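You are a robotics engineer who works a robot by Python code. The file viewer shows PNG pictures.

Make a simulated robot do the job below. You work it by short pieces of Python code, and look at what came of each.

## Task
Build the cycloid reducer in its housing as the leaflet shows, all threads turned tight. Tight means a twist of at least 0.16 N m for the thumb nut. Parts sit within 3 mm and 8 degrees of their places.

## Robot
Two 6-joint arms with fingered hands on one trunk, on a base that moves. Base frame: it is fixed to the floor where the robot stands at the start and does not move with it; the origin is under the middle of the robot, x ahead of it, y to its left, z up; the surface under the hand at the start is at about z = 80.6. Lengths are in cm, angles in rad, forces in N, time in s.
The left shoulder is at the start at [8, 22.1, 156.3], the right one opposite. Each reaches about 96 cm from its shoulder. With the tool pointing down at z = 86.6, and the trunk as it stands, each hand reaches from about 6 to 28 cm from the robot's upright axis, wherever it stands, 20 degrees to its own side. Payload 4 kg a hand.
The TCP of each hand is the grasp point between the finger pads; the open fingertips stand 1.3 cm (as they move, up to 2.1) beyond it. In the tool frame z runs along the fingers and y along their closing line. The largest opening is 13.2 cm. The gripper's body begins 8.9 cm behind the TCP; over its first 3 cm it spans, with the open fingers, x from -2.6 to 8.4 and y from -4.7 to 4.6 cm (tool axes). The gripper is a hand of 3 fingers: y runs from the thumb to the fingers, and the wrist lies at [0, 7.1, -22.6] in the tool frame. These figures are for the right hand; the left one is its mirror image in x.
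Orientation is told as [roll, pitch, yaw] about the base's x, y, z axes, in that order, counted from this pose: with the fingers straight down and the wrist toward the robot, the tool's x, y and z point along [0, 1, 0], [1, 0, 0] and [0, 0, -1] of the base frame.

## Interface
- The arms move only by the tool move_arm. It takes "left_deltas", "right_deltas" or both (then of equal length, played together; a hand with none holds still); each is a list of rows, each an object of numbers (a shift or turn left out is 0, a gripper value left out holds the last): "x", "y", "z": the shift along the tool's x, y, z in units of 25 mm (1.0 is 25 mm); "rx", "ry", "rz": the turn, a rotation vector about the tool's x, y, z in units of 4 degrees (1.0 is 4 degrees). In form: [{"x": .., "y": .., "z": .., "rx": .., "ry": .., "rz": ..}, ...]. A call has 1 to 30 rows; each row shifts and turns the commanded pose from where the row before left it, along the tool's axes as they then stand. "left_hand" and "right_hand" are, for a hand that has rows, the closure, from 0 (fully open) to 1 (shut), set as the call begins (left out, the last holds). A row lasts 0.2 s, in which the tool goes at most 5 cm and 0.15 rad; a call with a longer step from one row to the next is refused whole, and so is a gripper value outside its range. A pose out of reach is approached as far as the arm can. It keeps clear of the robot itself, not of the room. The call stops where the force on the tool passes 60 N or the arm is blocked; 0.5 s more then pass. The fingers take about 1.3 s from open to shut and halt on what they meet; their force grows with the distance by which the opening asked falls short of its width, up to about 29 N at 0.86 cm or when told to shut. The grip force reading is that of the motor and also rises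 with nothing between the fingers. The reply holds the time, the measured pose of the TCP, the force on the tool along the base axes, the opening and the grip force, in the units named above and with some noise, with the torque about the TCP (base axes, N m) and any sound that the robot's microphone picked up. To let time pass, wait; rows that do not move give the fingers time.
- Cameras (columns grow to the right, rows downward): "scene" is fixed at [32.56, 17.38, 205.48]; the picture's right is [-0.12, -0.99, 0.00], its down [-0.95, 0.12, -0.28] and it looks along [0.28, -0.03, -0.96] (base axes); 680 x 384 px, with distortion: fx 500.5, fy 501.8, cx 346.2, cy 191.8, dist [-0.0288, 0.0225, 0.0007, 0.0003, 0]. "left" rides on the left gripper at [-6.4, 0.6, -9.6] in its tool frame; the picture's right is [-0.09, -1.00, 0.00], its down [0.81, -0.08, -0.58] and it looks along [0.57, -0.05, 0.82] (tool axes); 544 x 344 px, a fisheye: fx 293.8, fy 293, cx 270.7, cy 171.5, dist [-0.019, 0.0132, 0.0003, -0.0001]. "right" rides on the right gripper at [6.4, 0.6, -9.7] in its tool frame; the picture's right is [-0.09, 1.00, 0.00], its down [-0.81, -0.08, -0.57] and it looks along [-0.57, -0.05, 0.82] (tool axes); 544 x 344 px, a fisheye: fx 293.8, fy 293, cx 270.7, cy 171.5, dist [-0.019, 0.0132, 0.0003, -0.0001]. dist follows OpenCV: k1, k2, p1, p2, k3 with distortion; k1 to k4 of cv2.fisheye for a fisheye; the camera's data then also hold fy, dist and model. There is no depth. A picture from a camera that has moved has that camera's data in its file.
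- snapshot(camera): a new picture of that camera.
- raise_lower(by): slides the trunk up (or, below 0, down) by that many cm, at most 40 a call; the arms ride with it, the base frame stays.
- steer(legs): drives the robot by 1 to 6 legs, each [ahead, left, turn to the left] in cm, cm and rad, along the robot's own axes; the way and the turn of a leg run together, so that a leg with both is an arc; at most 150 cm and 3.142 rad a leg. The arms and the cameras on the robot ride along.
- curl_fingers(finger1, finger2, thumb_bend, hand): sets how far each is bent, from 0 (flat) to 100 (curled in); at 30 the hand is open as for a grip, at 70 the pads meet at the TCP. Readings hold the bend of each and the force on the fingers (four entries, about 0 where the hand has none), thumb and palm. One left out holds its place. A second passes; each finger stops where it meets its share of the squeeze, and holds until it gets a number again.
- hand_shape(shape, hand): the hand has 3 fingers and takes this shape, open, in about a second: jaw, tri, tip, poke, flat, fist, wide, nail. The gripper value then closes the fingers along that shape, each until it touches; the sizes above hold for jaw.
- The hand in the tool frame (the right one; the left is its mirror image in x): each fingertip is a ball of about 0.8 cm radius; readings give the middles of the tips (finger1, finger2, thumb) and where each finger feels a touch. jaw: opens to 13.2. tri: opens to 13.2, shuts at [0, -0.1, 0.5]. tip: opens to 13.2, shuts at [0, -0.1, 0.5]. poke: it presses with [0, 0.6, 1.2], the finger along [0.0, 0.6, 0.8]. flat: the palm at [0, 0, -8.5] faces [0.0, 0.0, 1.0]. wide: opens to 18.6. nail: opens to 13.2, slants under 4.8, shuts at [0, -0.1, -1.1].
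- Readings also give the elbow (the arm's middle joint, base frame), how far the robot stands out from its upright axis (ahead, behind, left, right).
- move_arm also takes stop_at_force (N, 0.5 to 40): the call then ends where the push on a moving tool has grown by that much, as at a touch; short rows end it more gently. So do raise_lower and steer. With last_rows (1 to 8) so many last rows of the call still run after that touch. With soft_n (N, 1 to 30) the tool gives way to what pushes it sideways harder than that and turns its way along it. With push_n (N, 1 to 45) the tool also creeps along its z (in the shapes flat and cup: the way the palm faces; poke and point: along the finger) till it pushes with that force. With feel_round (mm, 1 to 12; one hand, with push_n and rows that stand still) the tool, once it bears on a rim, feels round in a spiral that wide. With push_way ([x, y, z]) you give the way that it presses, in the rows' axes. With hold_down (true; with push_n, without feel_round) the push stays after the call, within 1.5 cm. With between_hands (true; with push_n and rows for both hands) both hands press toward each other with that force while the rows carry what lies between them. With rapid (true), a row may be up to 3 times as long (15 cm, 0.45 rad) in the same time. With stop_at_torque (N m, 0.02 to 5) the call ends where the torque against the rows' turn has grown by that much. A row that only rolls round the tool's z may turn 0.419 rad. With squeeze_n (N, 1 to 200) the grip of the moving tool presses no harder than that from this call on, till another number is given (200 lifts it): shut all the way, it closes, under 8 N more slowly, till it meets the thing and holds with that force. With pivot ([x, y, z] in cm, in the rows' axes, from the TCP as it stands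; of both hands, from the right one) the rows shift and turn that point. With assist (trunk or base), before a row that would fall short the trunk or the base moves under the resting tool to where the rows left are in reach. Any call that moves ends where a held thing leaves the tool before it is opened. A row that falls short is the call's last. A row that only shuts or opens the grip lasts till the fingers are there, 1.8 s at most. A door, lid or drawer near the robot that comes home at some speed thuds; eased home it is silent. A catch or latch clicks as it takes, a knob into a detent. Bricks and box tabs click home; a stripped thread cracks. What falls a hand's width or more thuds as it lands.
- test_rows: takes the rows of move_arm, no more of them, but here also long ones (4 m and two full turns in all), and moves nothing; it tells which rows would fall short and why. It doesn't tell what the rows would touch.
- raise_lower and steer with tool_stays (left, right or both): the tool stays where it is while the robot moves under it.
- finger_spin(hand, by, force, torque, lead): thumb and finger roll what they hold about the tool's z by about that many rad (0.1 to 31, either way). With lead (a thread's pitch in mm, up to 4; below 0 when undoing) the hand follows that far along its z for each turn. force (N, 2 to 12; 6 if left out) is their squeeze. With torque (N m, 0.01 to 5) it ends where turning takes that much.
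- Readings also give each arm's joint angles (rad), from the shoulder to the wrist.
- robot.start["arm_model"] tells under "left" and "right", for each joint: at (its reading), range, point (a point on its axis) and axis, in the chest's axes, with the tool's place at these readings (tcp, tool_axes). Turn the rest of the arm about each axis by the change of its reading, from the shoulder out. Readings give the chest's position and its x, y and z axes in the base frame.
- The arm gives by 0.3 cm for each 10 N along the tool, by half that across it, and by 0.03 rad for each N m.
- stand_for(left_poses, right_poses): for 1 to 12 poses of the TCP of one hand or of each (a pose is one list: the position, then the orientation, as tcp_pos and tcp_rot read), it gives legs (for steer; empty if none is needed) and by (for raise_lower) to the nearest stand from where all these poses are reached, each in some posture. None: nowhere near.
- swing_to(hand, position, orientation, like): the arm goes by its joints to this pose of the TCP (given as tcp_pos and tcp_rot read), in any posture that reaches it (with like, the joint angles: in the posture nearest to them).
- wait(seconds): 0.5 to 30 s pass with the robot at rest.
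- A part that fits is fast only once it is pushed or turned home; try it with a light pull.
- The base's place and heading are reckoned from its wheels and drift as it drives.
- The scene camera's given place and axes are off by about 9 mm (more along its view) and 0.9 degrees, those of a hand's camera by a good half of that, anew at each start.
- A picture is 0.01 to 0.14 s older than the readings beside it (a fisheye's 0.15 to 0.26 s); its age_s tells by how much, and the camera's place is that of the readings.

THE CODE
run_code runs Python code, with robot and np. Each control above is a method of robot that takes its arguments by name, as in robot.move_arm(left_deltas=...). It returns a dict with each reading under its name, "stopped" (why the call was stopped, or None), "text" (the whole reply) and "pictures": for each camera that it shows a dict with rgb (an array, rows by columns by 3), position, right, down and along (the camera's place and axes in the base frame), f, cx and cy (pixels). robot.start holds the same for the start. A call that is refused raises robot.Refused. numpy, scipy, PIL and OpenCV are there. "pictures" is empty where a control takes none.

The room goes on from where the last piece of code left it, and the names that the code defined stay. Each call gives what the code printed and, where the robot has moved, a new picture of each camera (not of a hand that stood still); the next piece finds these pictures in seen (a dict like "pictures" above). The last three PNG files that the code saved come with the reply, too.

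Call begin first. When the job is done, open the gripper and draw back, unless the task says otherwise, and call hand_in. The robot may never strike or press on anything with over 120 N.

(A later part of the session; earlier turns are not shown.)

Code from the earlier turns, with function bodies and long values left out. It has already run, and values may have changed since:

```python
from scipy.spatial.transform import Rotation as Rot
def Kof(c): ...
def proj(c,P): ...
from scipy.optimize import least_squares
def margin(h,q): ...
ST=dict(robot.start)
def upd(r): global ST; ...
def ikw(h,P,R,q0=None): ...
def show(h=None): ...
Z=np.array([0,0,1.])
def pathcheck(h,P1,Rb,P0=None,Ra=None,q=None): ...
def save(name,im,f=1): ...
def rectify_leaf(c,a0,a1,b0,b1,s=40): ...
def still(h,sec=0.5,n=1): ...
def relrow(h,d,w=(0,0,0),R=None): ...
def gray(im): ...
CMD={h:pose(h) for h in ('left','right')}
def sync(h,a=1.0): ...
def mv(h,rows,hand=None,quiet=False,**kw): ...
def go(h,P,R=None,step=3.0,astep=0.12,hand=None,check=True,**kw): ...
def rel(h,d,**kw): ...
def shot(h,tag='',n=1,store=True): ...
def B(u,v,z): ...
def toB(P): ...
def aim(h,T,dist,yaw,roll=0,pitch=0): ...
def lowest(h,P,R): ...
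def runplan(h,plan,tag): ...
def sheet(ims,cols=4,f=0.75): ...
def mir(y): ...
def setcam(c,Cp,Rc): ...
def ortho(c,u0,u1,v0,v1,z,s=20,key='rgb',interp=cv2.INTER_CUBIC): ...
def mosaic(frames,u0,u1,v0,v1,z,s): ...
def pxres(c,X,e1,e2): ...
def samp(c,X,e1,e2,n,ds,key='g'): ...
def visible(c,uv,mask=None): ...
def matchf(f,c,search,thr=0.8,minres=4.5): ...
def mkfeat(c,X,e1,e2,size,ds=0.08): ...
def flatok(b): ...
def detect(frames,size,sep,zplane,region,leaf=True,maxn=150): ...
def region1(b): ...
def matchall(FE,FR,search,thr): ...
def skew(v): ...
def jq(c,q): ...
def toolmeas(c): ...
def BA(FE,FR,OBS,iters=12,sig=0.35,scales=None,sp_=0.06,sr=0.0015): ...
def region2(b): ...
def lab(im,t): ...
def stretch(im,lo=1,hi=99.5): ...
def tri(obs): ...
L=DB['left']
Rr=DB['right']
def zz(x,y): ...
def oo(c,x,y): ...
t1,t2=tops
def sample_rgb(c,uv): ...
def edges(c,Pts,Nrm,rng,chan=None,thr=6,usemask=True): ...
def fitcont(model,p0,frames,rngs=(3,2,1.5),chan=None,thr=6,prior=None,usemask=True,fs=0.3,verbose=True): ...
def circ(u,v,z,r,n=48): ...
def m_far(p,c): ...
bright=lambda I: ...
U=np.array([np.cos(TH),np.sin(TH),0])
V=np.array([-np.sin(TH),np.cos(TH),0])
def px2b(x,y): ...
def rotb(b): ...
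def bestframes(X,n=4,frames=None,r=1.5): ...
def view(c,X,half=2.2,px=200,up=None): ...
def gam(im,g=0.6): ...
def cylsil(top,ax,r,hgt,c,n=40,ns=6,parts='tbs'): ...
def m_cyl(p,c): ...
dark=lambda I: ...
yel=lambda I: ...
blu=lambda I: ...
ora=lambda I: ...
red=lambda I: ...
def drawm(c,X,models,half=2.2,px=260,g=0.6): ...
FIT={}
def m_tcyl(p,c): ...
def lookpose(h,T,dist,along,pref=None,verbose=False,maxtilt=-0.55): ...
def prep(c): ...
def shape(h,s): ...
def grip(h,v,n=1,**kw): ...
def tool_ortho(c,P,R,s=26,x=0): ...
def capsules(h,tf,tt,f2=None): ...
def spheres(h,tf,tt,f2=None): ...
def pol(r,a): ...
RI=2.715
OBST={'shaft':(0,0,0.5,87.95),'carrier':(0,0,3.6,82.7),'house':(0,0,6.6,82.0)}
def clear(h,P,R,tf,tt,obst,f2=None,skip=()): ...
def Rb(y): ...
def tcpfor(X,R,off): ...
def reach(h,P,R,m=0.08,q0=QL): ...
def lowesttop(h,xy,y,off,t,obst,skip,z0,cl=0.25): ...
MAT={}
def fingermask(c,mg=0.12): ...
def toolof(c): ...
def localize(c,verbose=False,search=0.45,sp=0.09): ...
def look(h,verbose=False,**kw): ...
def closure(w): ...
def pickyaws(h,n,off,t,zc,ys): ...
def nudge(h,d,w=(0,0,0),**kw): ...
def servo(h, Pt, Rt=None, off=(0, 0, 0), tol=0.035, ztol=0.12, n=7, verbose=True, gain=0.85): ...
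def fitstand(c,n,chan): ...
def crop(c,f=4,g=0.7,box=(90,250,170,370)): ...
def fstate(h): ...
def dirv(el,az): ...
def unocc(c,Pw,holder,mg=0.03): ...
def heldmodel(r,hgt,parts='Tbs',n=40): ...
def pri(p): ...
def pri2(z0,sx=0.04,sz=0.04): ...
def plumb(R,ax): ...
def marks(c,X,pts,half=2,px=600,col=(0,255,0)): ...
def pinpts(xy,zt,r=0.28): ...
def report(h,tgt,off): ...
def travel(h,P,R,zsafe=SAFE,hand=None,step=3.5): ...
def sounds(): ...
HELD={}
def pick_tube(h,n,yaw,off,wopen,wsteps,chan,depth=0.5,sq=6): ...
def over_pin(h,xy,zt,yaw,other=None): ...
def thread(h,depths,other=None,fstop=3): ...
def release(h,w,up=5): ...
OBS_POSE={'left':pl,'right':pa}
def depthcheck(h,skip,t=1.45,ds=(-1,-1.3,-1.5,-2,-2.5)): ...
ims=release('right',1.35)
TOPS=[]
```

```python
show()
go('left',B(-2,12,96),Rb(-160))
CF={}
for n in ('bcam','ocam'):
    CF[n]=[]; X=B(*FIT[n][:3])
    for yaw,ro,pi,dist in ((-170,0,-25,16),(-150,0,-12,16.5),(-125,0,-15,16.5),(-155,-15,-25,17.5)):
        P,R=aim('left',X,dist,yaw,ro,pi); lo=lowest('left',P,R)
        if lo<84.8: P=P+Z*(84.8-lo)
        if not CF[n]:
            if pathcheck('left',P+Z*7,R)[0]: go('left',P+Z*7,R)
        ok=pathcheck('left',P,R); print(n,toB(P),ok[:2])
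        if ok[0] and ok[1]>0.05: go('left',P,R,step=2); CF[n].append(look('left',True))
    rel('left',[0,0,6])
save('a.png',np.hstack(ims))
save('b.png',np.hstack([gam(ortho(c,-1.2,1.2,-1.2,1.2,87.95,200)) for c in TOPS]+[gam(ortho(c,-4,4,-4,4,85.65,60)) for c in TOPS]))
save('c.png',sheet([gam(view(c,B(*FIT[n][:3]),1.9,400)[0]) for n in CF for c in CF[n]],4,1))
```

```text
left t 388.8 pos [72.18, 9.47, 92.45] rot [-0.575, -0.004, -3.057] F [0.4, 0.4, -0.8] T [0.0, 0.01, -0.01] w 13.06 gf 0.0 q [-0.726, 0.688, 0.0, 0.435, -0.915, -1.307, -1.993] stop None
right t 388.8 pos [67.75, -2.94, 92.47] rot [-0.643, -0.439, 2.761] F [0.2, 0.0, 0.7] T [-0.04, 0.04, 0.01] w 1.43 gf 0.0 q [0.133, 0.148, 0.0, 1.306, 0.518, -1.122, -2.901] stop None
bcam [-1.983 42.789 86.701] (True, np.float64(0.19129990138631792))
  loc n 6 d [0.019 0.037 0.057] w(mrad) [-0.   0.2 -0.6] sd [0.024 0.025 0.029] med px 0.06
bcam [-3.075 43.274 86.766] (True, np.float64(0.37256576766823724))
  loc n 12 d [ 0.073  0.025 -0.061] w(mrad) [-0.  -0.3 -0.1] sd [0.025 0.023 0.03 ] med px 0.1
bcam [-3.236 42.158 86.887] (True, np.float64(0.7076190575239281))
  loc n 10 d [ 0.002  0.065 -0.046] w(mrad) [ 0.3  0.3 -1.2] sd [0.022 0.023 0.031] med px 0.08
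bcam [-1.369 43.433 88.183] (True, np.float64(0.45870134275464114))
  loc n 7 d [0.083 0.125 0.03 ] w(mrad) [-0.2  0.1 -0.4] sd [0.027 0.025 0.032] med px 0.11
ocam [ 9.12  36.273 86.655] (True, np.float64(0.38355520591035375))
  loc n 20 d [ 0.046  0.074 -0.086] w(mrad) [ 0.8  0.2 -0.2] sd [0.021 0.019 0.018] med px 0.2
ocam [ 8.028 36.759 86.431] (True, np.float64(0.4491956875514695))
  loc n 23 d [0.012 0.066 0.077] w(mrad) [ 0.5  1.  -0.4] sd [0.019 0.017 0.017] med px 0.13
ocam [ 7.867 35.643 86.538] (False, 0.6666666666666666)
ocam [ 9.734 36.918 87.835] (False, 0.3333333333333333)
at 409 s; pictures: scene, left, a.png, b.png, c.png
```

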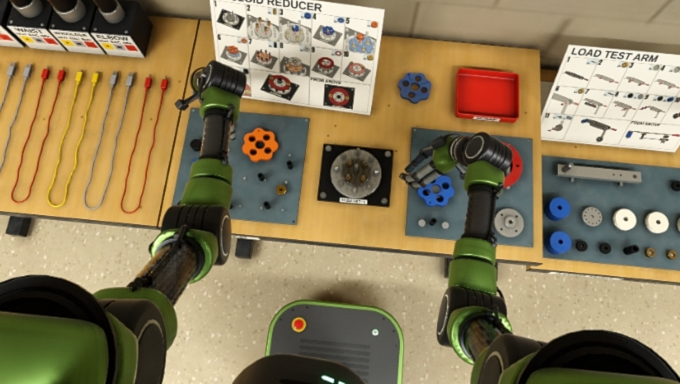

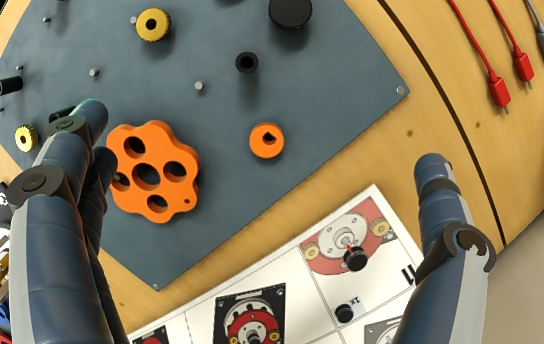

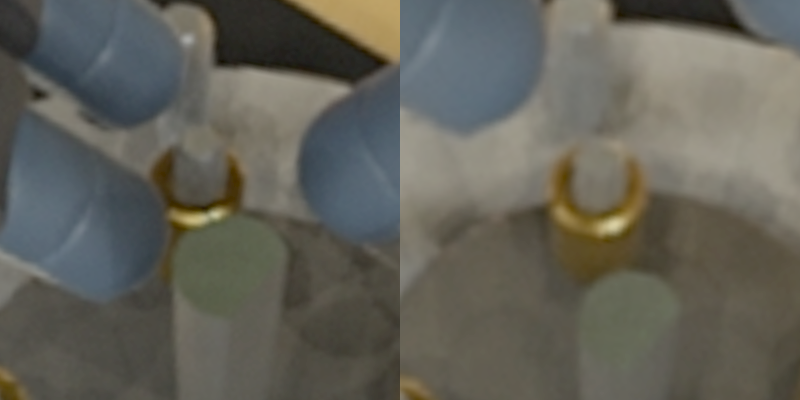

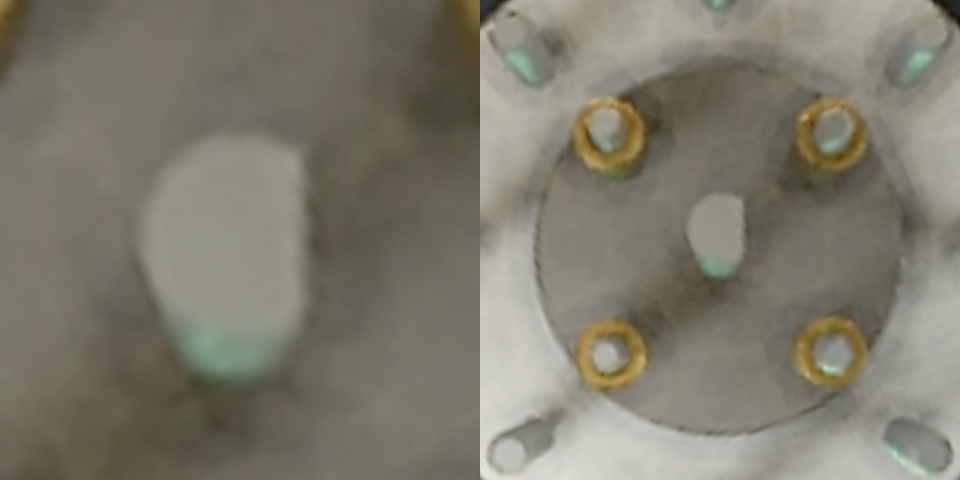

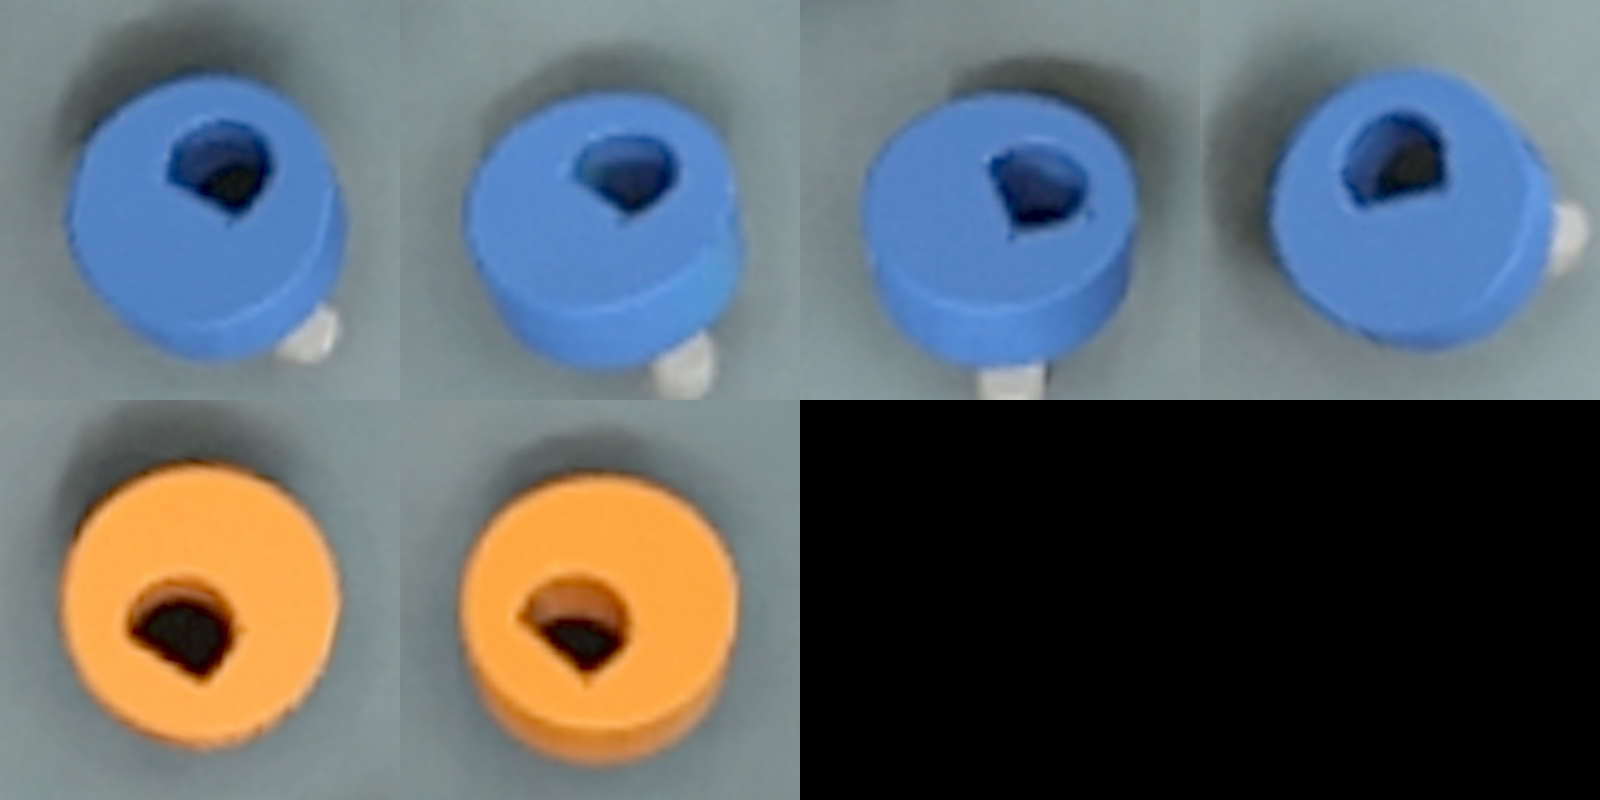

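```python
def dshape(cen,ex,ey,rh,df,na=20,nf=8):
    a0=np.arccos(np.clip(df/rh,-1,1)); a=np.linspace(a0+0.25,2*np.pi-a0-0.25,na); N=np.outer(np.cos(a),ex)+np.outer(np.sin(a),ey); T=np.outer(-np.sin(a),ex)+np.outer(np.cos(a),ey)
    s=np.linspace(-0.7,0.7,nf)*rh*np.sin(a0)
    return np.vstack([cen+rh*N,cen+df*ex+np.outer(s,ey)]),np.vstack([N,np.tile(ex,(nf,1))]),np.vstack([T,np.tile(ey,(nf,1))])
def frame_from(ax,ang,ref1,ref2):
    ax=ax/np.linalg.norm(ax); d=np.cos(ang)*ref1+np.sin(ang)*ref2; ex=d-ax*(d@ax); ex/=np.linalg.norm(ex); return ex,np.cross(ax,ex),ax
def m_hole(p,c,cyl):
    ex,ey,ax=frame_from(Z+cyl[5]*U+cyl[6]*V,p[2],U,V); e1,e2,_=frame_from(ax,0,U,V)
    P,N,T=dshape(B(*cyl[:3])+p[0]*e1+p[1]*e2,ex,ey,p[3],p[4]); return P,N,T,np.ones(len(P),bool)
CY={};HO={};ims=[]
for n,ch,h0 in (('bcam',blu,[0.2,-0.33,np.radians(120),0.52,0.3]),('ocam',ora,[-0.05,0.38,np.radians(100),0.52,0.3])):
    p0=list(FIT[n])+([0,0] if n=='ocam' else [])
    CY[n]=fitcont(m_tcyl,p0,CF[n]+[c for c in bestframes(B(*p0[:3]),4) if c['h']=='left'],chan=ch)
    HO[n]=fitcont(lambda p,c:m_hole(p,c,CY[n]),h0,CF[n],rngs=(4,3,2,1.5),chan=dark)
    print(n,'ecc',np.hypot(*HO[n][:2]),'hole dir',np.degrees(np.arctan2(HO[n][1],HO[n][0])),'flat dir',np.degrees(HO[n][2]))
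    ims+=[drawm(c,B(*CY[n][:3]),[m_hole(HO[n],c,CY[n]),m_tcyl(CY[n],c)],1.7,400) for c in CF[n]]
def m_shaft(p,c):
    ex,ey,ax=frame_from(Z,p[3],U,V); P,N,T=dshape(B(*p[:3]),ex,ey,p[4],p[5]); d=P-c['position']
    return P,N,T,(d*N).sum(1)>-0.3
SF=TOPS+[t1,t2,L[3],Rr[14],Rr[13],L[2]]
ps=fitcont(m_shaft,[0,0,87.95,-np.pi/2,0.5,0.3],SF,chan=bright,thr=4); print(np.degrees(ps[3]))
ims+=[drawm(c,B(0,0,87.95),[m_shaft(ps,c)],1.7,400) for c in SF[:6]]
save('a.png',sheet(ims,4,1))
```

```text
fit [-0.957 41.888 82.     1.296  0.973  0.318 -0.012] n 362 med 0.17
fit [ 0.029 -0.354  1.683  0.525  0.34 ] n 112 med 0.17
bcam ecc 0.35539491417612123 hole dir -85.36997425865623 flat dir 96.40628086126836
fit [10.136 35.358 81.649  1.304  0.978  0.005 -0.003] n 300 med 0.16
fit [-0.06   0.35   1.741  0.528  0.335] n 56 med 0.09
ocam ecc 0.3554151347114361 hole dir 99.79622434926053 flat dir 99.7331712059551
fit [-0.008 -0.    88.032 -1.571  0.497  0.304] n 104 med 0.25
-90.02472132615057
at 409 s; pictures: a.png
```

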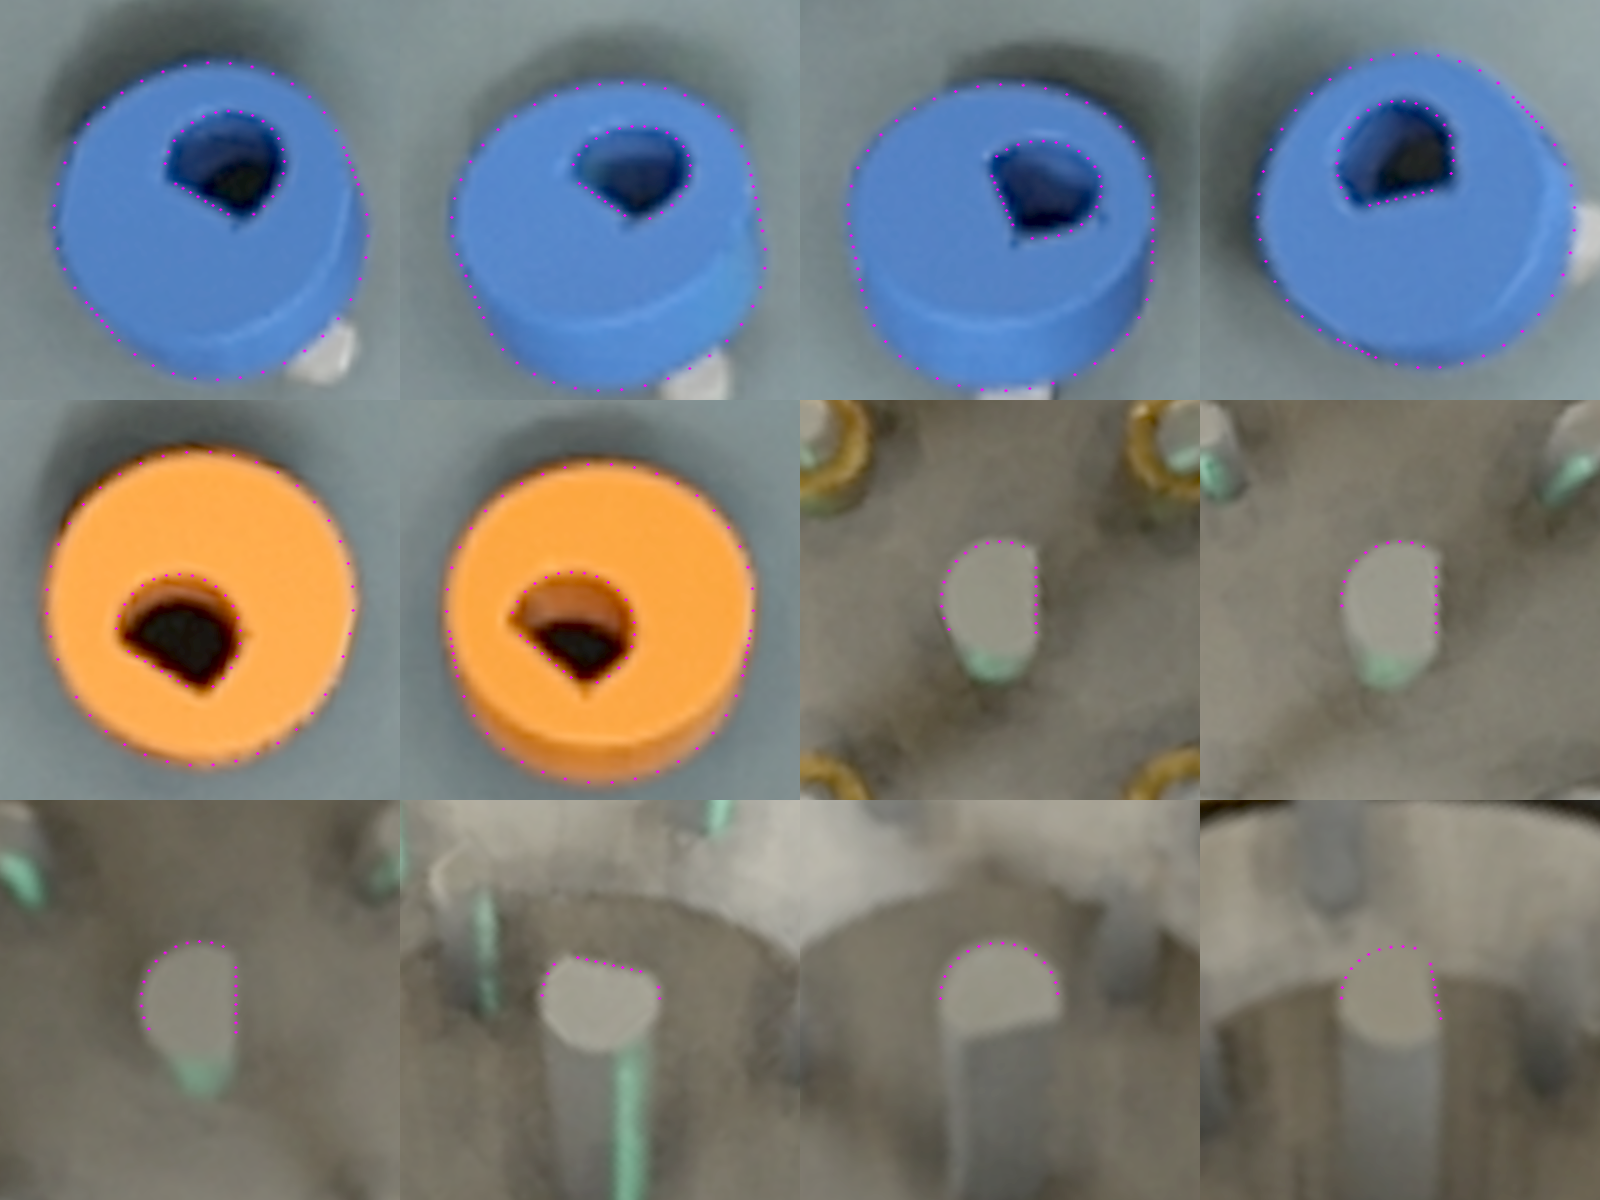

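```python
OBST['shaft']=(0,0,0.5,88.0)
axb=Z+CY['bcam'][5]*U+CY['bcam'][6]*V; axb/=np.linalg.norm(axb)
def tilted(R,ax,frac=1):
    w=np.cross(Z,ax); s=np.linalg.norm(w); return Rot.from_rotvec(w/max(s,1e-9)*np.arcsin(s)*frac).as_matrix()@R
Xc=B(*CY['bcam'][:3])
for frac in (1,0.6):
  for y in range(-180,-60,10):
    R=tilted(Rb(y),axb,frac); P=tcpfor(Xc,R,[0,0.19,0.35])
    print(frac,y,reach('left',P,R),reach('left',P+Z*6,R),clear('left',P,R,2.45,2.45,MAT,skip=('bcam','mat')),clear('left',P,R,2.45,2.45,{'mat':MAT['mat']}))
def yawrange(h,X,zs,ys=range(-220,-50,5)):
    ok=[y for y in ys if all(reach(h,X+Z*z,Rb(y),0.06) for z in zs)]; return (min(ok),max(ok)) if ok else None
for u,v in ((-7.5,38.5),(-7.5,30),(0,31),(-7,26.5),(10.1,35.4)):
    print(u,v,yawrange('left',B(u,v,82),(0,4)),yawrange('left',B(u,v,82),(0,10)))
print('housing',yawrange('left',B(0,0,86.5),(0,5)))
```

```text
1 -180 False False (-0.83, 'knob') (-0.48, 'mat')
1 -170 False False (-0.93, 'knob') (-0.46, 'mat')
1 -160 False False (-0.96, 'knob') (-0.42, 'mat')
1 -150 True True (-0.77, 'knob') (-0.35, 'mat')
1 -140 True True (-0.38, 'knob') (-0.26, 'mat')
1 -130 True True (0.21, 'knob') (-0.16, 'mat')
1 -120 True True (0.84, 'knob') (-0.04, 'mat')
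1 -110 False True (1.1, 'nut1') (0.1, 'mat')
1 -100 False True (1.34, 'pegA') (0.02, 'mat')
1 -90 False True (1.14, 'nut1') (-0.1, 'mat')
1 -80 False True (1.05, 'nut1') (-0.22, 'mat')
1 -70 False False (0.82, 'rol1') (-0.32, 'mat')
0.6 -180 False False (-0.53, 'knob') (-0.17, 'mat')
0.6 -170 False False (-0.7, 'knob') (-0.16, 'mat')
0.6 -160 False False (-0.72, 'knob') (-0.14, 'mat')
0.6 -150 True True (-0.51, 'knob') (-0.09, 'mat')
0.6 -140 True True (-0.08, 'knob') (-0.04, 'mat')
0.6 -130 True True (0.46, 'knob') (0.02, 'mat')
0.6 -120 True True (0.83, 'pegA') (0.1, 'mat')
0.6 -110 True True (1.04, 'pegA') (0.18, 'mat')
0.6 -100 True True (1.26, 'pegA') (0.1, 'mat')
0.6 -90 False True (1.06, 'nut1') (0.03, 'mat')
0.6 -80 False True (0.99, 'nut1') (-0.04, 'mat')
0.6 -70 False True (1.15, 'nut1') (-0.1, 'mat')
-7.5 38.5 (-150, -55) (-150, -55)
-7.5 30 (-160, -55) (-160, -55)
0 31 (-160, -55) (-160, -55)
-7 26.5 (-165, -55) (-165, -60)
10.1 35.4 None None
housing (-195, -100)
at 409 s; pictures: none, as the robot has not moved
```

```python
SEEDS=[[0,0.2,0,1.3,-0.6,-1.3,-1.8],[0,0.4,0,0.8,-0.2,-0.6,-2.6],[0,0.4,0,0.9,-0.6,-1.7,-1.0]]
def reach(h,P,R,m=0.08,dz=0,seeds=None):
    for q0 in (seeds or SEEDS):
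        q,ok=ikw(h,np.array(P)-Z*dz,R,q0)
        if ok and margin(h,q)>m and q[5]<-0.15 and q[3]>0.25: return True
    return False
def yawrange(h,X,zs,dz=0,ys=None):
    ys=ys or (range(-220,-50,5) if h=='left' else range(50,220,5))
    ok=[y for y in ys if all(reach(h,X+Z*z,Rb(y),0.06,dz) for z in zs)]; return (min(ok),max(ok)) if ok else None
for dz in (2,0,-4,-8):
    print('dz',dz,[(n,yawrange('left',X,(0,6),dz)) for n,X in [('bcam',B(-1,42,82)),('ocam',B(10.1,35.4,82)),('odisc',B(5.7,26,82)),('spot',B(-7.5,30,82)),('H',B(0,0,85)),('p0',B(5.2,0,85.5))]])
```

```text
dz 2 [('bcam', (-150, -80)), ('ocam', None), ('odisc', (-170, -125)), ('spot', (-160, -55)), ('H', (-200, -125)), ('p0', (-195, -160))]
dz 0 [('bcam', (-150, -60)), ('ocam', None), ('odisc', (-170, -105)), ('spot', (-160, -55)), ('H', (-195, -110)), ('p0', (-195, -145))]
dz -4 [('bcam', (-150, -55)), ('ocam', (-160, -110)), ('odisc', (-165, -75)), ('spot', (-160, -55)), ('H', (-195, -80)), ('p0', (-195, -115))]
dz -8 [('bcam', (-145, -55)), ('ocam', (-160, -85)), ('odisc', (-165, -55)), ('spot', (-160, -65)), ('H', (-195, -90)), ('p0', (-195, -90))]
at 409 s; pictures: none, as the robot has not moved
```

```python
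go('left',B(0,36,98),Rb(-130)); go('right',B(-6,-22,99),Rb(140))
def trunk(by):
    r=upd(robot.raise_lower(by=by))
    for h in CMD: sync(h,1)
    print('chest',ST['chest position'],r['stopped'])
trunk(-5); show()
R=tilted(Rb(-100),axb,0.85); o=np.array([0,0.19,0.33]); P=tcpfor(Xc,R,o)
print(reach('left',P,R),clear('left',P,R,2.45,2.45,MAT,skip=('bcam','mat')),clear('left',P,R,2.0,2.0,{'mat':MAT['mat']}))
travel('left',P+axb*4,R,hand=closure(3.6))
c,e=servo('left',Xc+axb*2,R,o,tol=0.08,ztol=0.2,n=3)
save('a.png',drawm(c,Xc,[m_hole(HO['bcam'],c,CY['bcam']),m_tcyl(CY['bcam'],c)],3,600))
```

```text
chest [20.47, 22.01, 151.31] None
left t 413.5 pos [80.1, 44.41, 93.11] rot [-0.001, -0.003, -2.48] F [-0.5, -0.4, 0.4] T [0.02, 0.02, 0.0] w 13.06 gf 0.1 q [0.168, 0.094, 0.0, 1.628, -0.466, -1.196, -2.379] stop None
right t 413.5 pos [62.37, -11.04, 93.95] rot [-0.003, 0.0, 2.235] F [-0.5, -0.1, -0.1] T [-0.03, 0.02, 0.0] w 1.43 gf 0.2 q [-0.089, -0.096, 0.0, 1.866, -0.494, -1.267, -2.33] stop None
True (1.3, 'pegA') (0.01, 'mat')
  servo 0 err uvz [-0.669  0.004 -1.767] w [-0.002  0.003  0.002] n 5
  servo 1 err uvz [-0.053  0.131  0.009] w [-0.002  0.003  0.   ] n 7
  servo 2 err uvz [-0.052 -0.022  0.009] w [-0.002  0.003  0.   ] n 6
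at 420 s; pictures: scene, right, left, a.png
```

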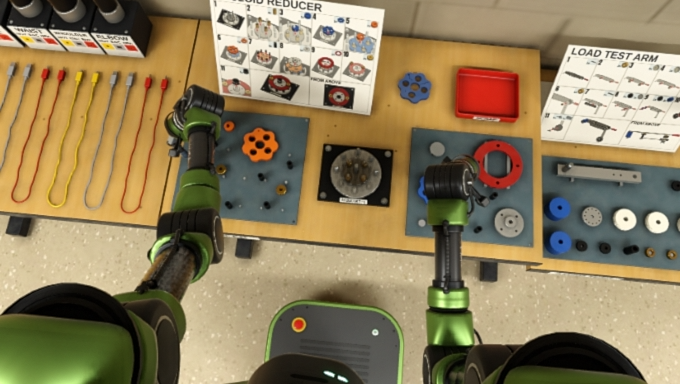

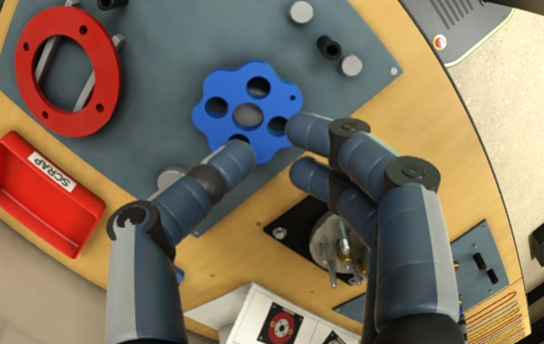

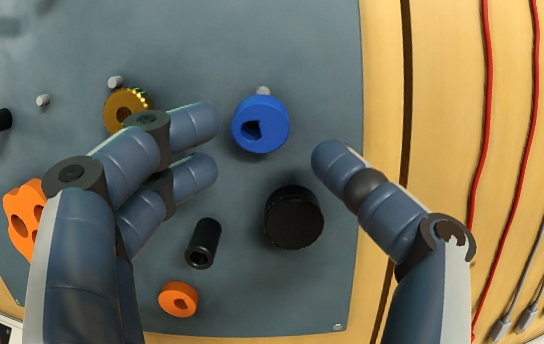

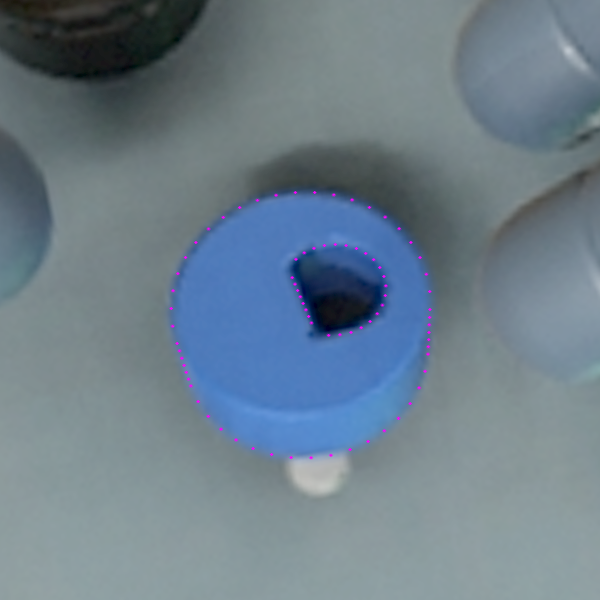

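```python
r=rel('left',-axb*1.4,step=0.5)
c,e=servo('left',Xc+axb*0.5,R,o,tol=0.06,ztol=0.1,n=4,verbose=False); print(e)
r=rel('left',e-axb*0.5,step=0.1,stop_at_force=2.5); c,e=report('left',Xc,o); ims=[crop(c,3)]
for w in (2.7,2.15,1.75):
    grip('left',closure(w),n=2,squeeze_n=8); c=look('left'); fstate('left'); ims.append(crop(c,3))
print(ST.get('left_touch'))
save('a.png',sheet(ims,2,1))
```

```text
[-0.009  0.003  0.025]
  err uvz [-0.007  0.059  0.008] F [-0.18, 0.35, 0.45] ff [0.0, 0.4, 0.0, 0.1, 0.0, 0.0] w 3.48
  [mv] left stopped: stopped in row 2 (left hand): the held thing left the tool; the commanded pose is now the measured one off by [ 0.009 -0.054 -0.051] 0.003
  w 2.73 gf 0.0 ff [0.0, 0.0, 0.0, 0.0, 0.1, 0.0] tips [[-1.21, 2.11, 0.52], [1.22, 2.12, 0.49], [-0.01, -2.26, 0.41]] F [-0.46, -0.01, -0.22]
  w 2.28 gf 5.2 ff [1.7, 1.8, 0.0, 0.0, 3.4, 0.1] tips [[-1.24, 1.62, 0.57], [1.17, 1.71, 0.47], [0.0, -1.74, 0.33]] F [0.22, 0.31, 0.29]
  w 2.12 gf 8.5 ff [3.3, 3.4, 0.0, 0.0, 6.2, 0.0] tips [[-1.24, 1.62, 0.57], [1.17, 1.8, 0.42], [0.0, -1.74, 0.33]] F [-0.31, -0.27, -0.32]
[[-0.83, 1.2, 0.55], [0.73, 1.28, 0.36], [0.19, -1.08, 0.42]]
at 429 s; pictures: scene, left, a.png
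```

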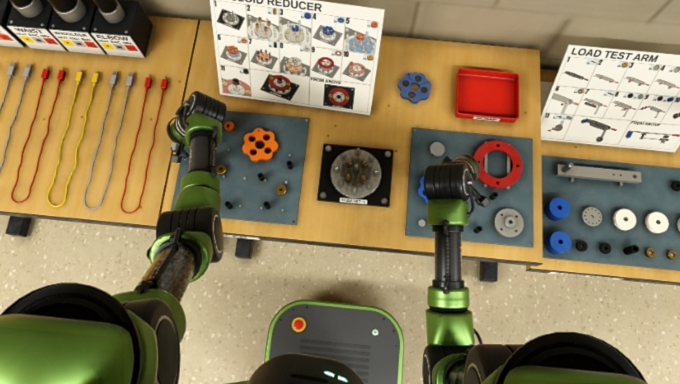

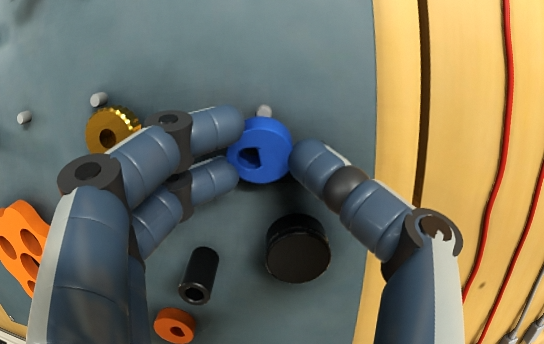

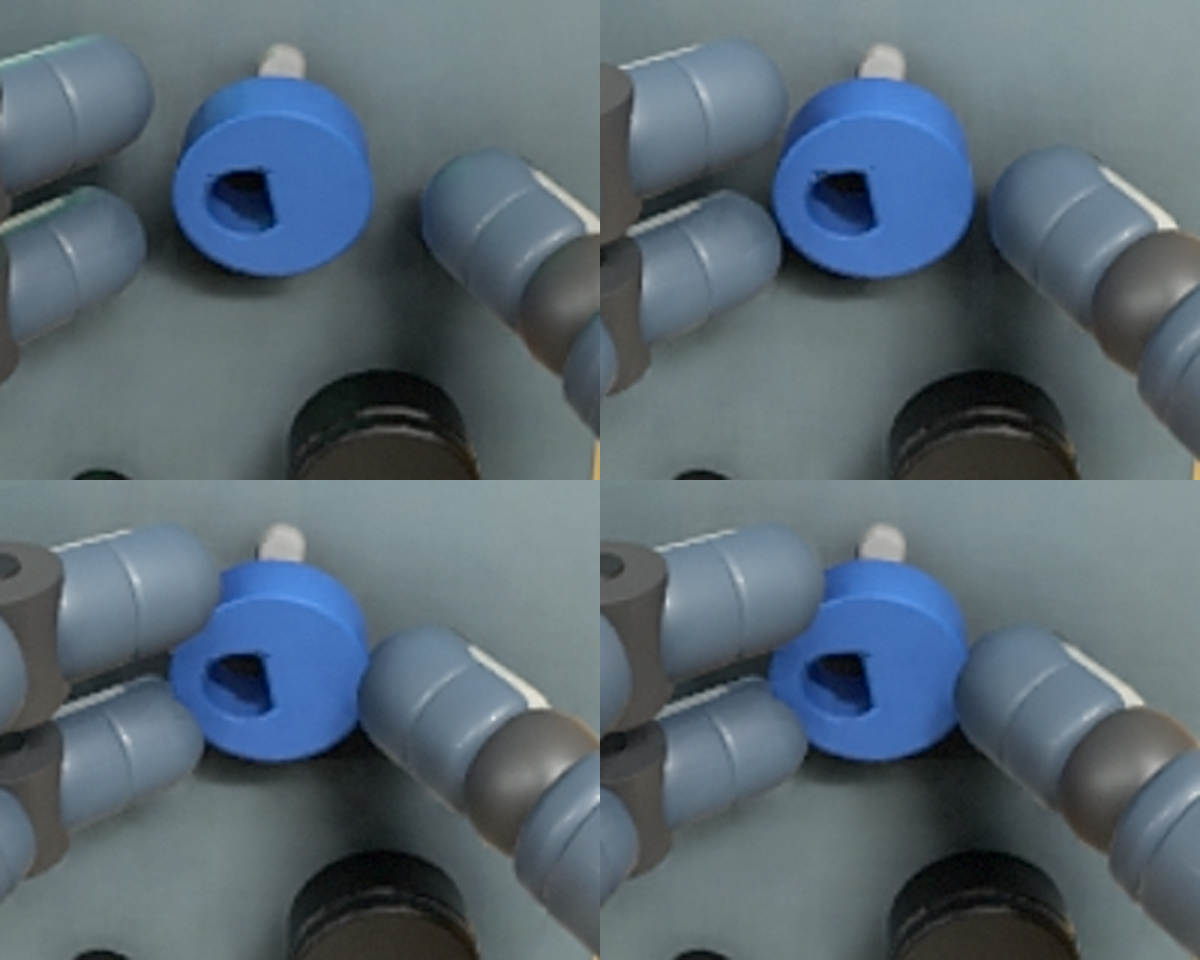

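```python
rel('left',axb*1.5,step=0.5); rel('left',[0,0,4],step=1); MAT.pop('bcam',None)
c=look('left'); fstate('left')
ECC=0.355
def cam_frame(p,hc):
    # p: top centre (tool), tilt x,y, flat angle in the tool's xy plane
    ex,ey,ax=frame_from(np.array([p[3],p[4],-1.0]),p[5],np.array([1.,0,0]),np.array([0,1.,0]))
    R=hc['TR']; return hc['TP']+R@p[:3],R@ex,R@ey,R@ax
def cam_models(sgn):
    def outer(p,c):
        hc=c.get('holder',c); top,ex,ey,ax=cam_frame(p,hc); P,N,T,sel=cylsil(top,ax,1.3,0.975,c,n=48); return P,N,T,sel&unocc(c,P,hc,0.08)
    def hole(p,c):
        hc=c.get('holder',c); top,ex,ey,ax=cam_frame(p,hc); P,N,T=dshape(top+sgn*ECC*ex,ex,ey,0.527,0.338); return P,N,T,unocc(c,P,hc,0.08)
    return outer,hole
def fitmulti(models,p0,frames,rngs=(3,2,1.5),prior=None,thr=6,verbose=True):
    p=np.array(p0,float)
    for rng in rngs:
        M=[]
        for c in frames:
            for m,ch in models:
                Pts,N,T,sel=m(p,c); E,n,ok=edges(c,Pts,(N,T),rng,ch,thr,False); ok&=sel
                if ok.any(): M.append((m,c,E,n,ok))
        def f(p):
            r=[((proj(c,m(p,c)[0][ok])-E[ok])*n[ok]).sum(1) for m,c,E,n,ok in M]
            if prior is not None: r.append(prior(p))
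            return np.concatenate(r)
        s=least_squares(f,p,loss='cauchy',f_scale=0.3*max(1,rng/2),x_scale=0.1); p=s.x
    if verbose:
        sd=0.25*np.sqrt(np.diag(np.linalg.pinv(s.jac.T@s.jac))); print('fit',p,'sd',sd,'n',len(s.fun),'med',np.median(np.abs(s.fun)).round(2))
    return p
def cam_in_tool(n,c):
    cy=CY[n]; ex,ey,ax=frame_from(Z+cy[5]*U+cy[6]*V,HO[n][2],U,V); R=c['TR']; a=R.T@ax; e=R.T@ex
    return np.r_[R.T@(B(*cy[:3])-c['TP']),-a[0]/a[2],-a[1]/a[2],np.arctan2(e[1],e[0])]
p0=np.array([0,0.2,0.33,0,0,0]); p0=cam_in_tool('bcam',dict(TP=P,TR=R)); print(p0)
mo,mh=cam_models(-1)
pc=fitmulti([(mo,blu),(mh,dark)],p0,[c],prior=lambda p:np.array([(p[0]-p0[0])/0.2,(p[2]-p0[2])/0.2]))
save('a.png',drawm(c,cam_frame(pc,c)[0],[mo(pc,c),mh(pc,c)],2.2,600))
best=[]
for u in (-13,-10,-7.5,-5,0):
  for v in (5,9,12,21,26.5,31,38.5):
    if abs(v)<11 and u>-11: continue
    if v==12 and False: continue
    z0=80.6 if v>14 else 80.0
    X=B(u,v,z0+1.35); yr=yawrange('left',X,(0,5),ys=list(range(-200,-150,5))+list(range(-100,-50,5)))
    if yr is None: continue
    ob={k:x for k,x in MAT.items() if k!='mat'}
    cl=[clear('left',X,Rb(y),2.5,2.5,ob) for y in yr]; own=min(np.hypot(u-x[0],v-x[1])-x[2]-1.3 for x in ob.values())
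    print(u,v,yr,cl,round(own,1))
```

```text
w 2.12 gf 7.9 ff [3.2, 3.5, 0.0, 0.0, 6.2, 0.1] tips [[-1.24, 1.62, 0.57], [1.17, 1.8, 0.42], [0.0, -1.74, 0.33]] F [0.05, 0.12, -0.38]
[ 0.     0.19   0.33   0.046 -0.006 -1.85 ]
fit [ 0.065  0.177  0.332  0.03  -0.006 -1.763] sd [0.011 0.007 0.025 0.017 0.014 0.031] n 63 med 0.15
-13 5 (-200, -90) [(9, None), (7.52, 'peg-11.5,18.0')] 11.5
-13 9 (-195, -85) [(6.95, 'peg-11.5,18.0'), (4.44, 'peg-11.5,18.0')] 7.5
-13 12 (-190, -85) [(4.67, 'peg-11.5,18.0'), (2.17, 'peg-11.5,18.0')] 4.6
-13 21 (-175, -70) [(-0.75, 'rol4'), (-0.02, 'peg-11.5,18.0')] 0.2
-13 26.5 (-165, -60) [(0.99, 'peg-11.5,29.05'), (-0.52, 'rol4')] 1.4
-13 31 (-160, -55) [(-0.45, 'rol5'), (-0.0, 'peg-11.5,29.05')] -0.6
-13 38.5 (-100, -55) [(0.22, 'peg-11.5,34.55'), (0.17, 'peg-11.5,34.55')] 2.6
-10 12 (-190, -80) [(3.35, 'peg-11.5,18.0'), (1.81, 'peg-11.5,18.0')] 4.6
-10 21 (-175, -70) [(0.09, 'rol4'), (-0.62, 'nut2')] -0.7
-10 26.5 (-165, -60) [(0.2, 'peg-11.5,23.55'), (-0.6, 'peg-11.5,29.05')] 1.4
-10 31 (-160, -55) [(-0.63, 'peg-11.5,29.05'), (-0.32, 'rol5')] -0.1
-10 38.5 (-100, -55) [(0.05, 'pegB'), (0.97, 'pegB')] 2.0
-7.5 12 (-185, -75) [(3.39, 'peg-11.5,18.0'), (1.86, 'nut2')] 4.5
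-7.5 21 (-175, -65) [(-1.45, 'rol4'), (-1.11, 'nut2')] -0.3
-7.5 26.5 (-165, -60) [(0.63, 'peg-11.5,23.55'), (-0.35, 'rol3')] 2.4
-7.5 31 (-160, -55) [(-0.61, 'rol5'), (-0.04, 'peg-4.0,29.05')] 2.3
-7.5 38.5 (-100, -55) [(1.48, 'peg-11.5,34.55'), (0.11, 'nut1')] 2.8
-5 12 (-185, -70) [(3.53, 'nut2'), (1.39, 'nut2')] 4.5
-5 21 (-175, -65) [(-0.97, 'nut2'), (-0.61, 'nut2')] -0.2
-5 26.5 (-165, -55) [(1.12, 'rol3'), (-0.5, 'peg-4.0,23.55')] 0.4
-5 31 (-160, -55) [(1.09, 'rol5'), (-0.13, 'peg-4.0,29.05')] 0.6
-5 38.5 (-100, -55) [(-0.19, 'nut1'), (-0.84, 'nut1')] 1.4
0 12 (-185, -55) [(3.39, 'peg-4.0,18.0'), (1.84, 'rol2')] 3.5
0 21 (-175, -55) [(-0.38, 'odisc'), (-1.18, 'rol2')] 1.4
0 26.5 (-165, -55) [(-1.82, 'odisc'), (-1.92, 'odisc')] -0.4
0 31 (-160, -55) [(0.55, 'peg-4.0,29.05'), (-1.17, 'odisc')] 1.5
0 38.5 (-100, -55) [(-1.23, 'nut1'), (0.61, 'pegA')] 1.2
at 432 s; pictures: scene, left, a.png
```

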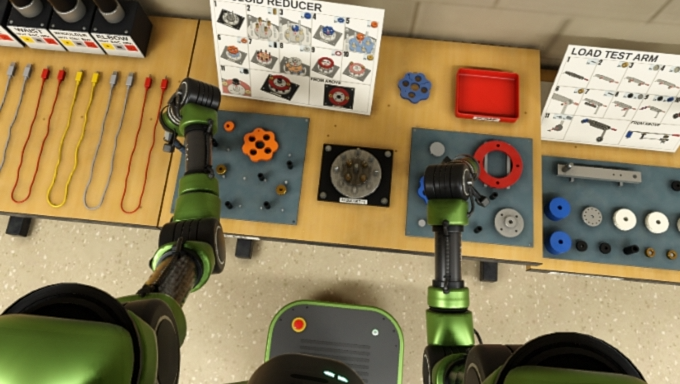

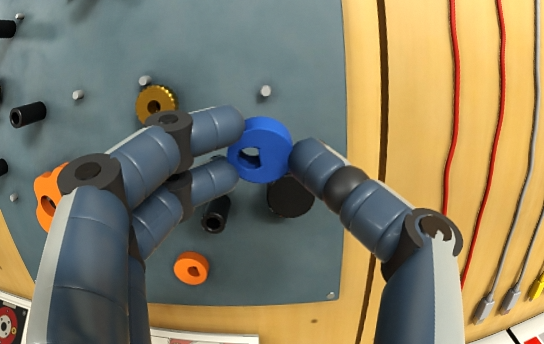

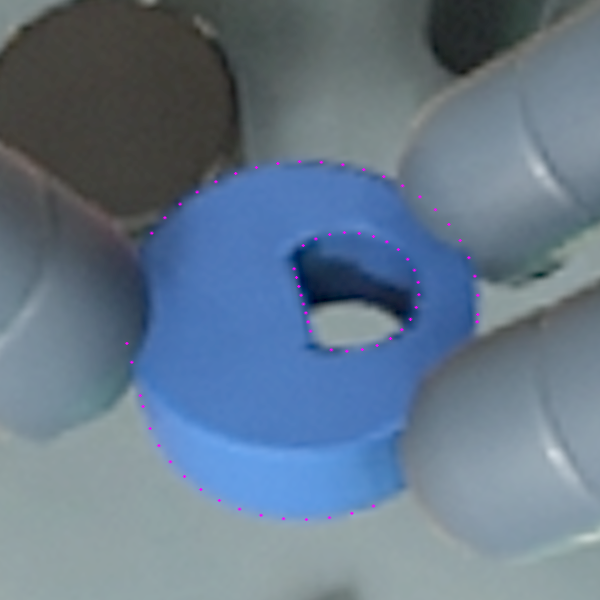

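```python
def setdown(h,top_off,axt,xy,ztop,yaw,wopen=3.6):
    Rt=plumb(Rb(yaw),axt); X=B(*xy,ztop)
    travel(h,tcpfor(X+Z*2,Rt,top_off),Rt,zsafe=90,step=3)
    c,e=servo(h,X+Z*0.5,Rt,top_off,tol=0.15,ztol=0.15,n=3,verbose=False)
    r=rel(h,[0,0,e[2]-0.55],step=0.08,stop_at_force=2.5); c,e=report(h,X,top_off)
    grip(h,closure(wopen),n=2); c=look(h); rel(h,[0,0,3],step=0.6); c2=look(h)
    return c,c2
def fit_flatcam(n,frames,xy,ztop,ang,chan,sgn):
    def outer(p,c): return cylsil(B(p[0],p[1],ztop+p[3]),Z,1.3,0.975,c,n=48)[:3]+(cylsil(B(p[0],p[1],ztop+p[3]),Z,1.3,0.975,c,n=48)[3]&unocc(c,cylsil(B(p[0],p[1],ztop+p[3]),Z,1.3,0.975,c,n=48)[0],c,0.1),)
    def hole(p,c):
        ex,ey,ax=frame_from(Z,p[2],U,V); P,N,T=dshape(B(p[0],p[1],ztop+p[3])+sgn*ECC*ex,ex,ey,0.527,0.338); return P,N,T,unocc(c,P,c,0.1)
    p=fitmulti([(outer,chan),(hole,dark)],[*xy,ang,0],frames,rngs=(4,3,2,1.5),prior=lambda p:np.array([p[3]/0.1]))
    print('  flat dir',np.degrees(p[2]))
    return p,[drawm(c,B(p[0],p[1],ztop),[outer(p,c),hole(p,c)],2.2,400) for c in frames]
SPOT=(-12.5,6)
c,c2=setdown('left',pc[:3],np.array([pc[3],pc[4],-1]),SPOT,81.03,-196)
ex=cam_frame(pc,c)[1]; ang=np.arctan2(ex@V,ex@U); print(np.degrees(ang))
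pf,ims=fit_flatcam('bcam',[c,c2],SPOT,81.03,ang,blu,-1); save('a.png',np.hstack(ims))
```

```text
[mv] left stopped: stopped in row 8 (left hand): the force on the tool changed by as much as was asked; the commanded pose now lies on the row's line, as far along as the tool got off by [-0.003 -0.162  0.11 ] 0.002
  err uvz [ 0.005  0.054 -0.075] F [0.03, -0.24, 0.49] ff [3.7, 3.5, 0.0, 0.0, 6.3, 0.0] w 2.14
-4.962207076628812
fit [-12.404   5.841   0.005   0.033] sd [0.003 0.009 0.016 0.014] n 174 med 0.32
  flat dir 0.2741543779079171
at 446 s; pictures: scene, left, a.png
```

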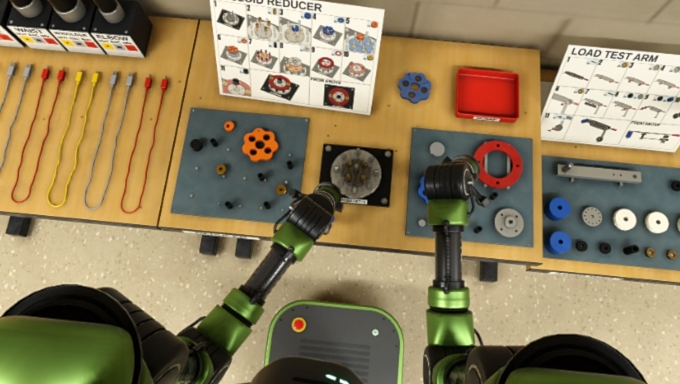

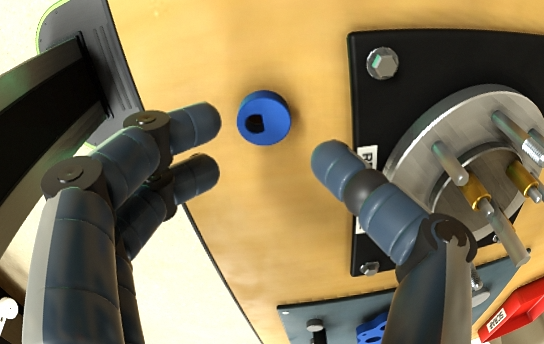

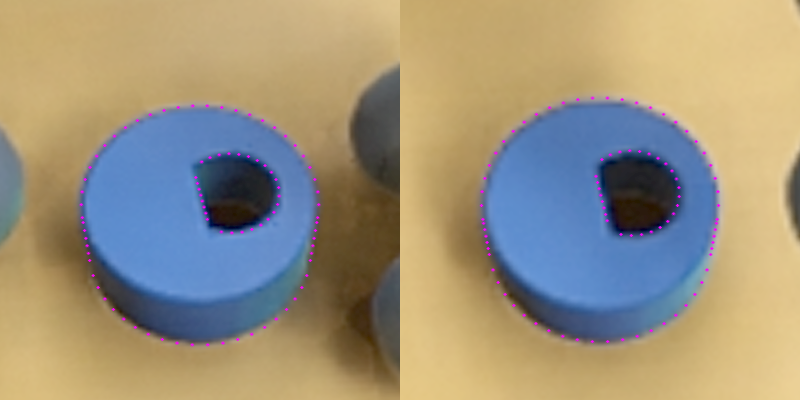

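```python
def pick_cam(h,n,xy,ztop,ang,yaw,chan,sgn,sq=12,zoff=0.33):
    R=Rb(yaw); o=np.array([0.0,0.19,zoff]); X=B(*xy,ztop)
    travel(h,tcpfor(X+Z*2.5,R,o),R,zsafe=max(CMD[h][0][2],84),hand=closure(3.5))
    c=look(h); p,_=fit_flatcam(n,[c],xy,ztop,ang,chan,sgn); X=B(p[0],p[1],ztop)
    c,e=servo(h,X+Z*0.5,R,o,tol=0.06,ztol=0.12,n=5,verbose=False)
    p,_=fit_flatcam(n,[c],p[:2],ztop,p[2],chan,sgn); X=B(p[0],p[1],ztop); e=X-c['TP']-c['TR']@o
    rel(h,e,step=0.1,stop_at_force=2.5); c,e=report(h,X,o)
    p,ims=fit_flatcam(n,[c],p[:2],ztop,p[2],chan,sgn)
    ex=c['TR'].T@(np.cos(p[2])*U+np.sin(p[2])*V); a=c['TR'].T@Z
    p0=np.r_[c['TR'].T@(B(p[0],p[1],ztop)-c['TP']),-a[0]/a[2],-a[1]/a[2],np.arctan2(ex[1],ex[0])]; print('  before',p0)
    for w in (2.7,2.15,1.5): grip(h,closure(w),n=2,squeeze_n=sq)
    cg=look(h); fstate(h); rel(h,[0,0,2.4],step=0.6); c1=look(h); fstate(h)
    mo,mh=cam_models(sgn)
    pc=fitmulti([(mo,chan),(mh,dark)],p0,[c1],prior=lambda p:np.array([(p[0]-p0[0])/0.1,(p[2]-p0[2])/0.1]))
    HELD[h]=dict(n=n,p=pc,p0=p0,mo=mo,mh=mh,chan=chan,sgn=sgn)
    return ims+[drawm(k,cam_frame(pc,k)[0],[mo(pc,k),mh(pc,k)],2.2,400) for k in (cg,c1)]
ims=pick_cam('left','bcam',pf[:2],81.03,pf[2],-96,blu,-1)
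save('a.png',np.hstack(ims))
```

```text
fit [-12.465   5.877  -0.012   0.077] sd [0.009 0.003 0.014 0.018] n 89 med 0.12
  flat dir -0.6933312237260327
fit [-12.493   5.893   0.      0.093] sd [0.008 0.003 0.014 0.015] n 88 med 0.16
  flat dir 0.007329125272636132
  [mv] left stopped: stopped in row 5 (left hand): the force on the tool changed by as much as was asked; the commanded pose now lies on the row's line, as far along as the tool got off by [-0.123  0.183  0.215] 0.002
  err uvz [ 0.076  0.005 -0.227] F [0.03, -0.27, 0.68] ff [1.4, 0.0, 0.0, 0.1, 0.1, 0.0] w 3.66
fit [-12.557   5.902  -0.014   0.149] sd [0.008 0.002 0.014 0.013] n 88 med 0.15
  flat dir -0.8023264401358726
  before [ 0.01   0.174  0.557  0.003 -0.001 -0.09 ]
  [mv] left stopped: stopped in row 2 (left hand): the held thing left the tool; the commanded pose is now the measured one off by [ 0.22 -0.09 -0.11] 0.001
  w 2.1 gf 12.0 ff [4.9, 5.7, 0.1, 0.0, 9.8, 0.0] tips [[-1.15, 1.58, 0.45], [1.21, 1.78, 0.48], [0.04, -1.66, 0.32]] F [0.24, -0.02, -0.1]
  w 2.1 gf 11.8 ff [4.8, 5.8, 0.0, 0.0, 9.8, 0.0] tips [[-1.15, 1.58, 0.45], [1.21, 1.78, 0.48], [0.04, -1.66, 0.32]] F [-0.39, -0.01, -0.04]
fit [ 0.011  0.173  0.373 -0.06   0.038 -0.19 ] sd [0.018 0.009 0.03  0.007 0.017 0.031] n 59 med 0.2
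at 462 s; pictures: scene, left, a.png
```

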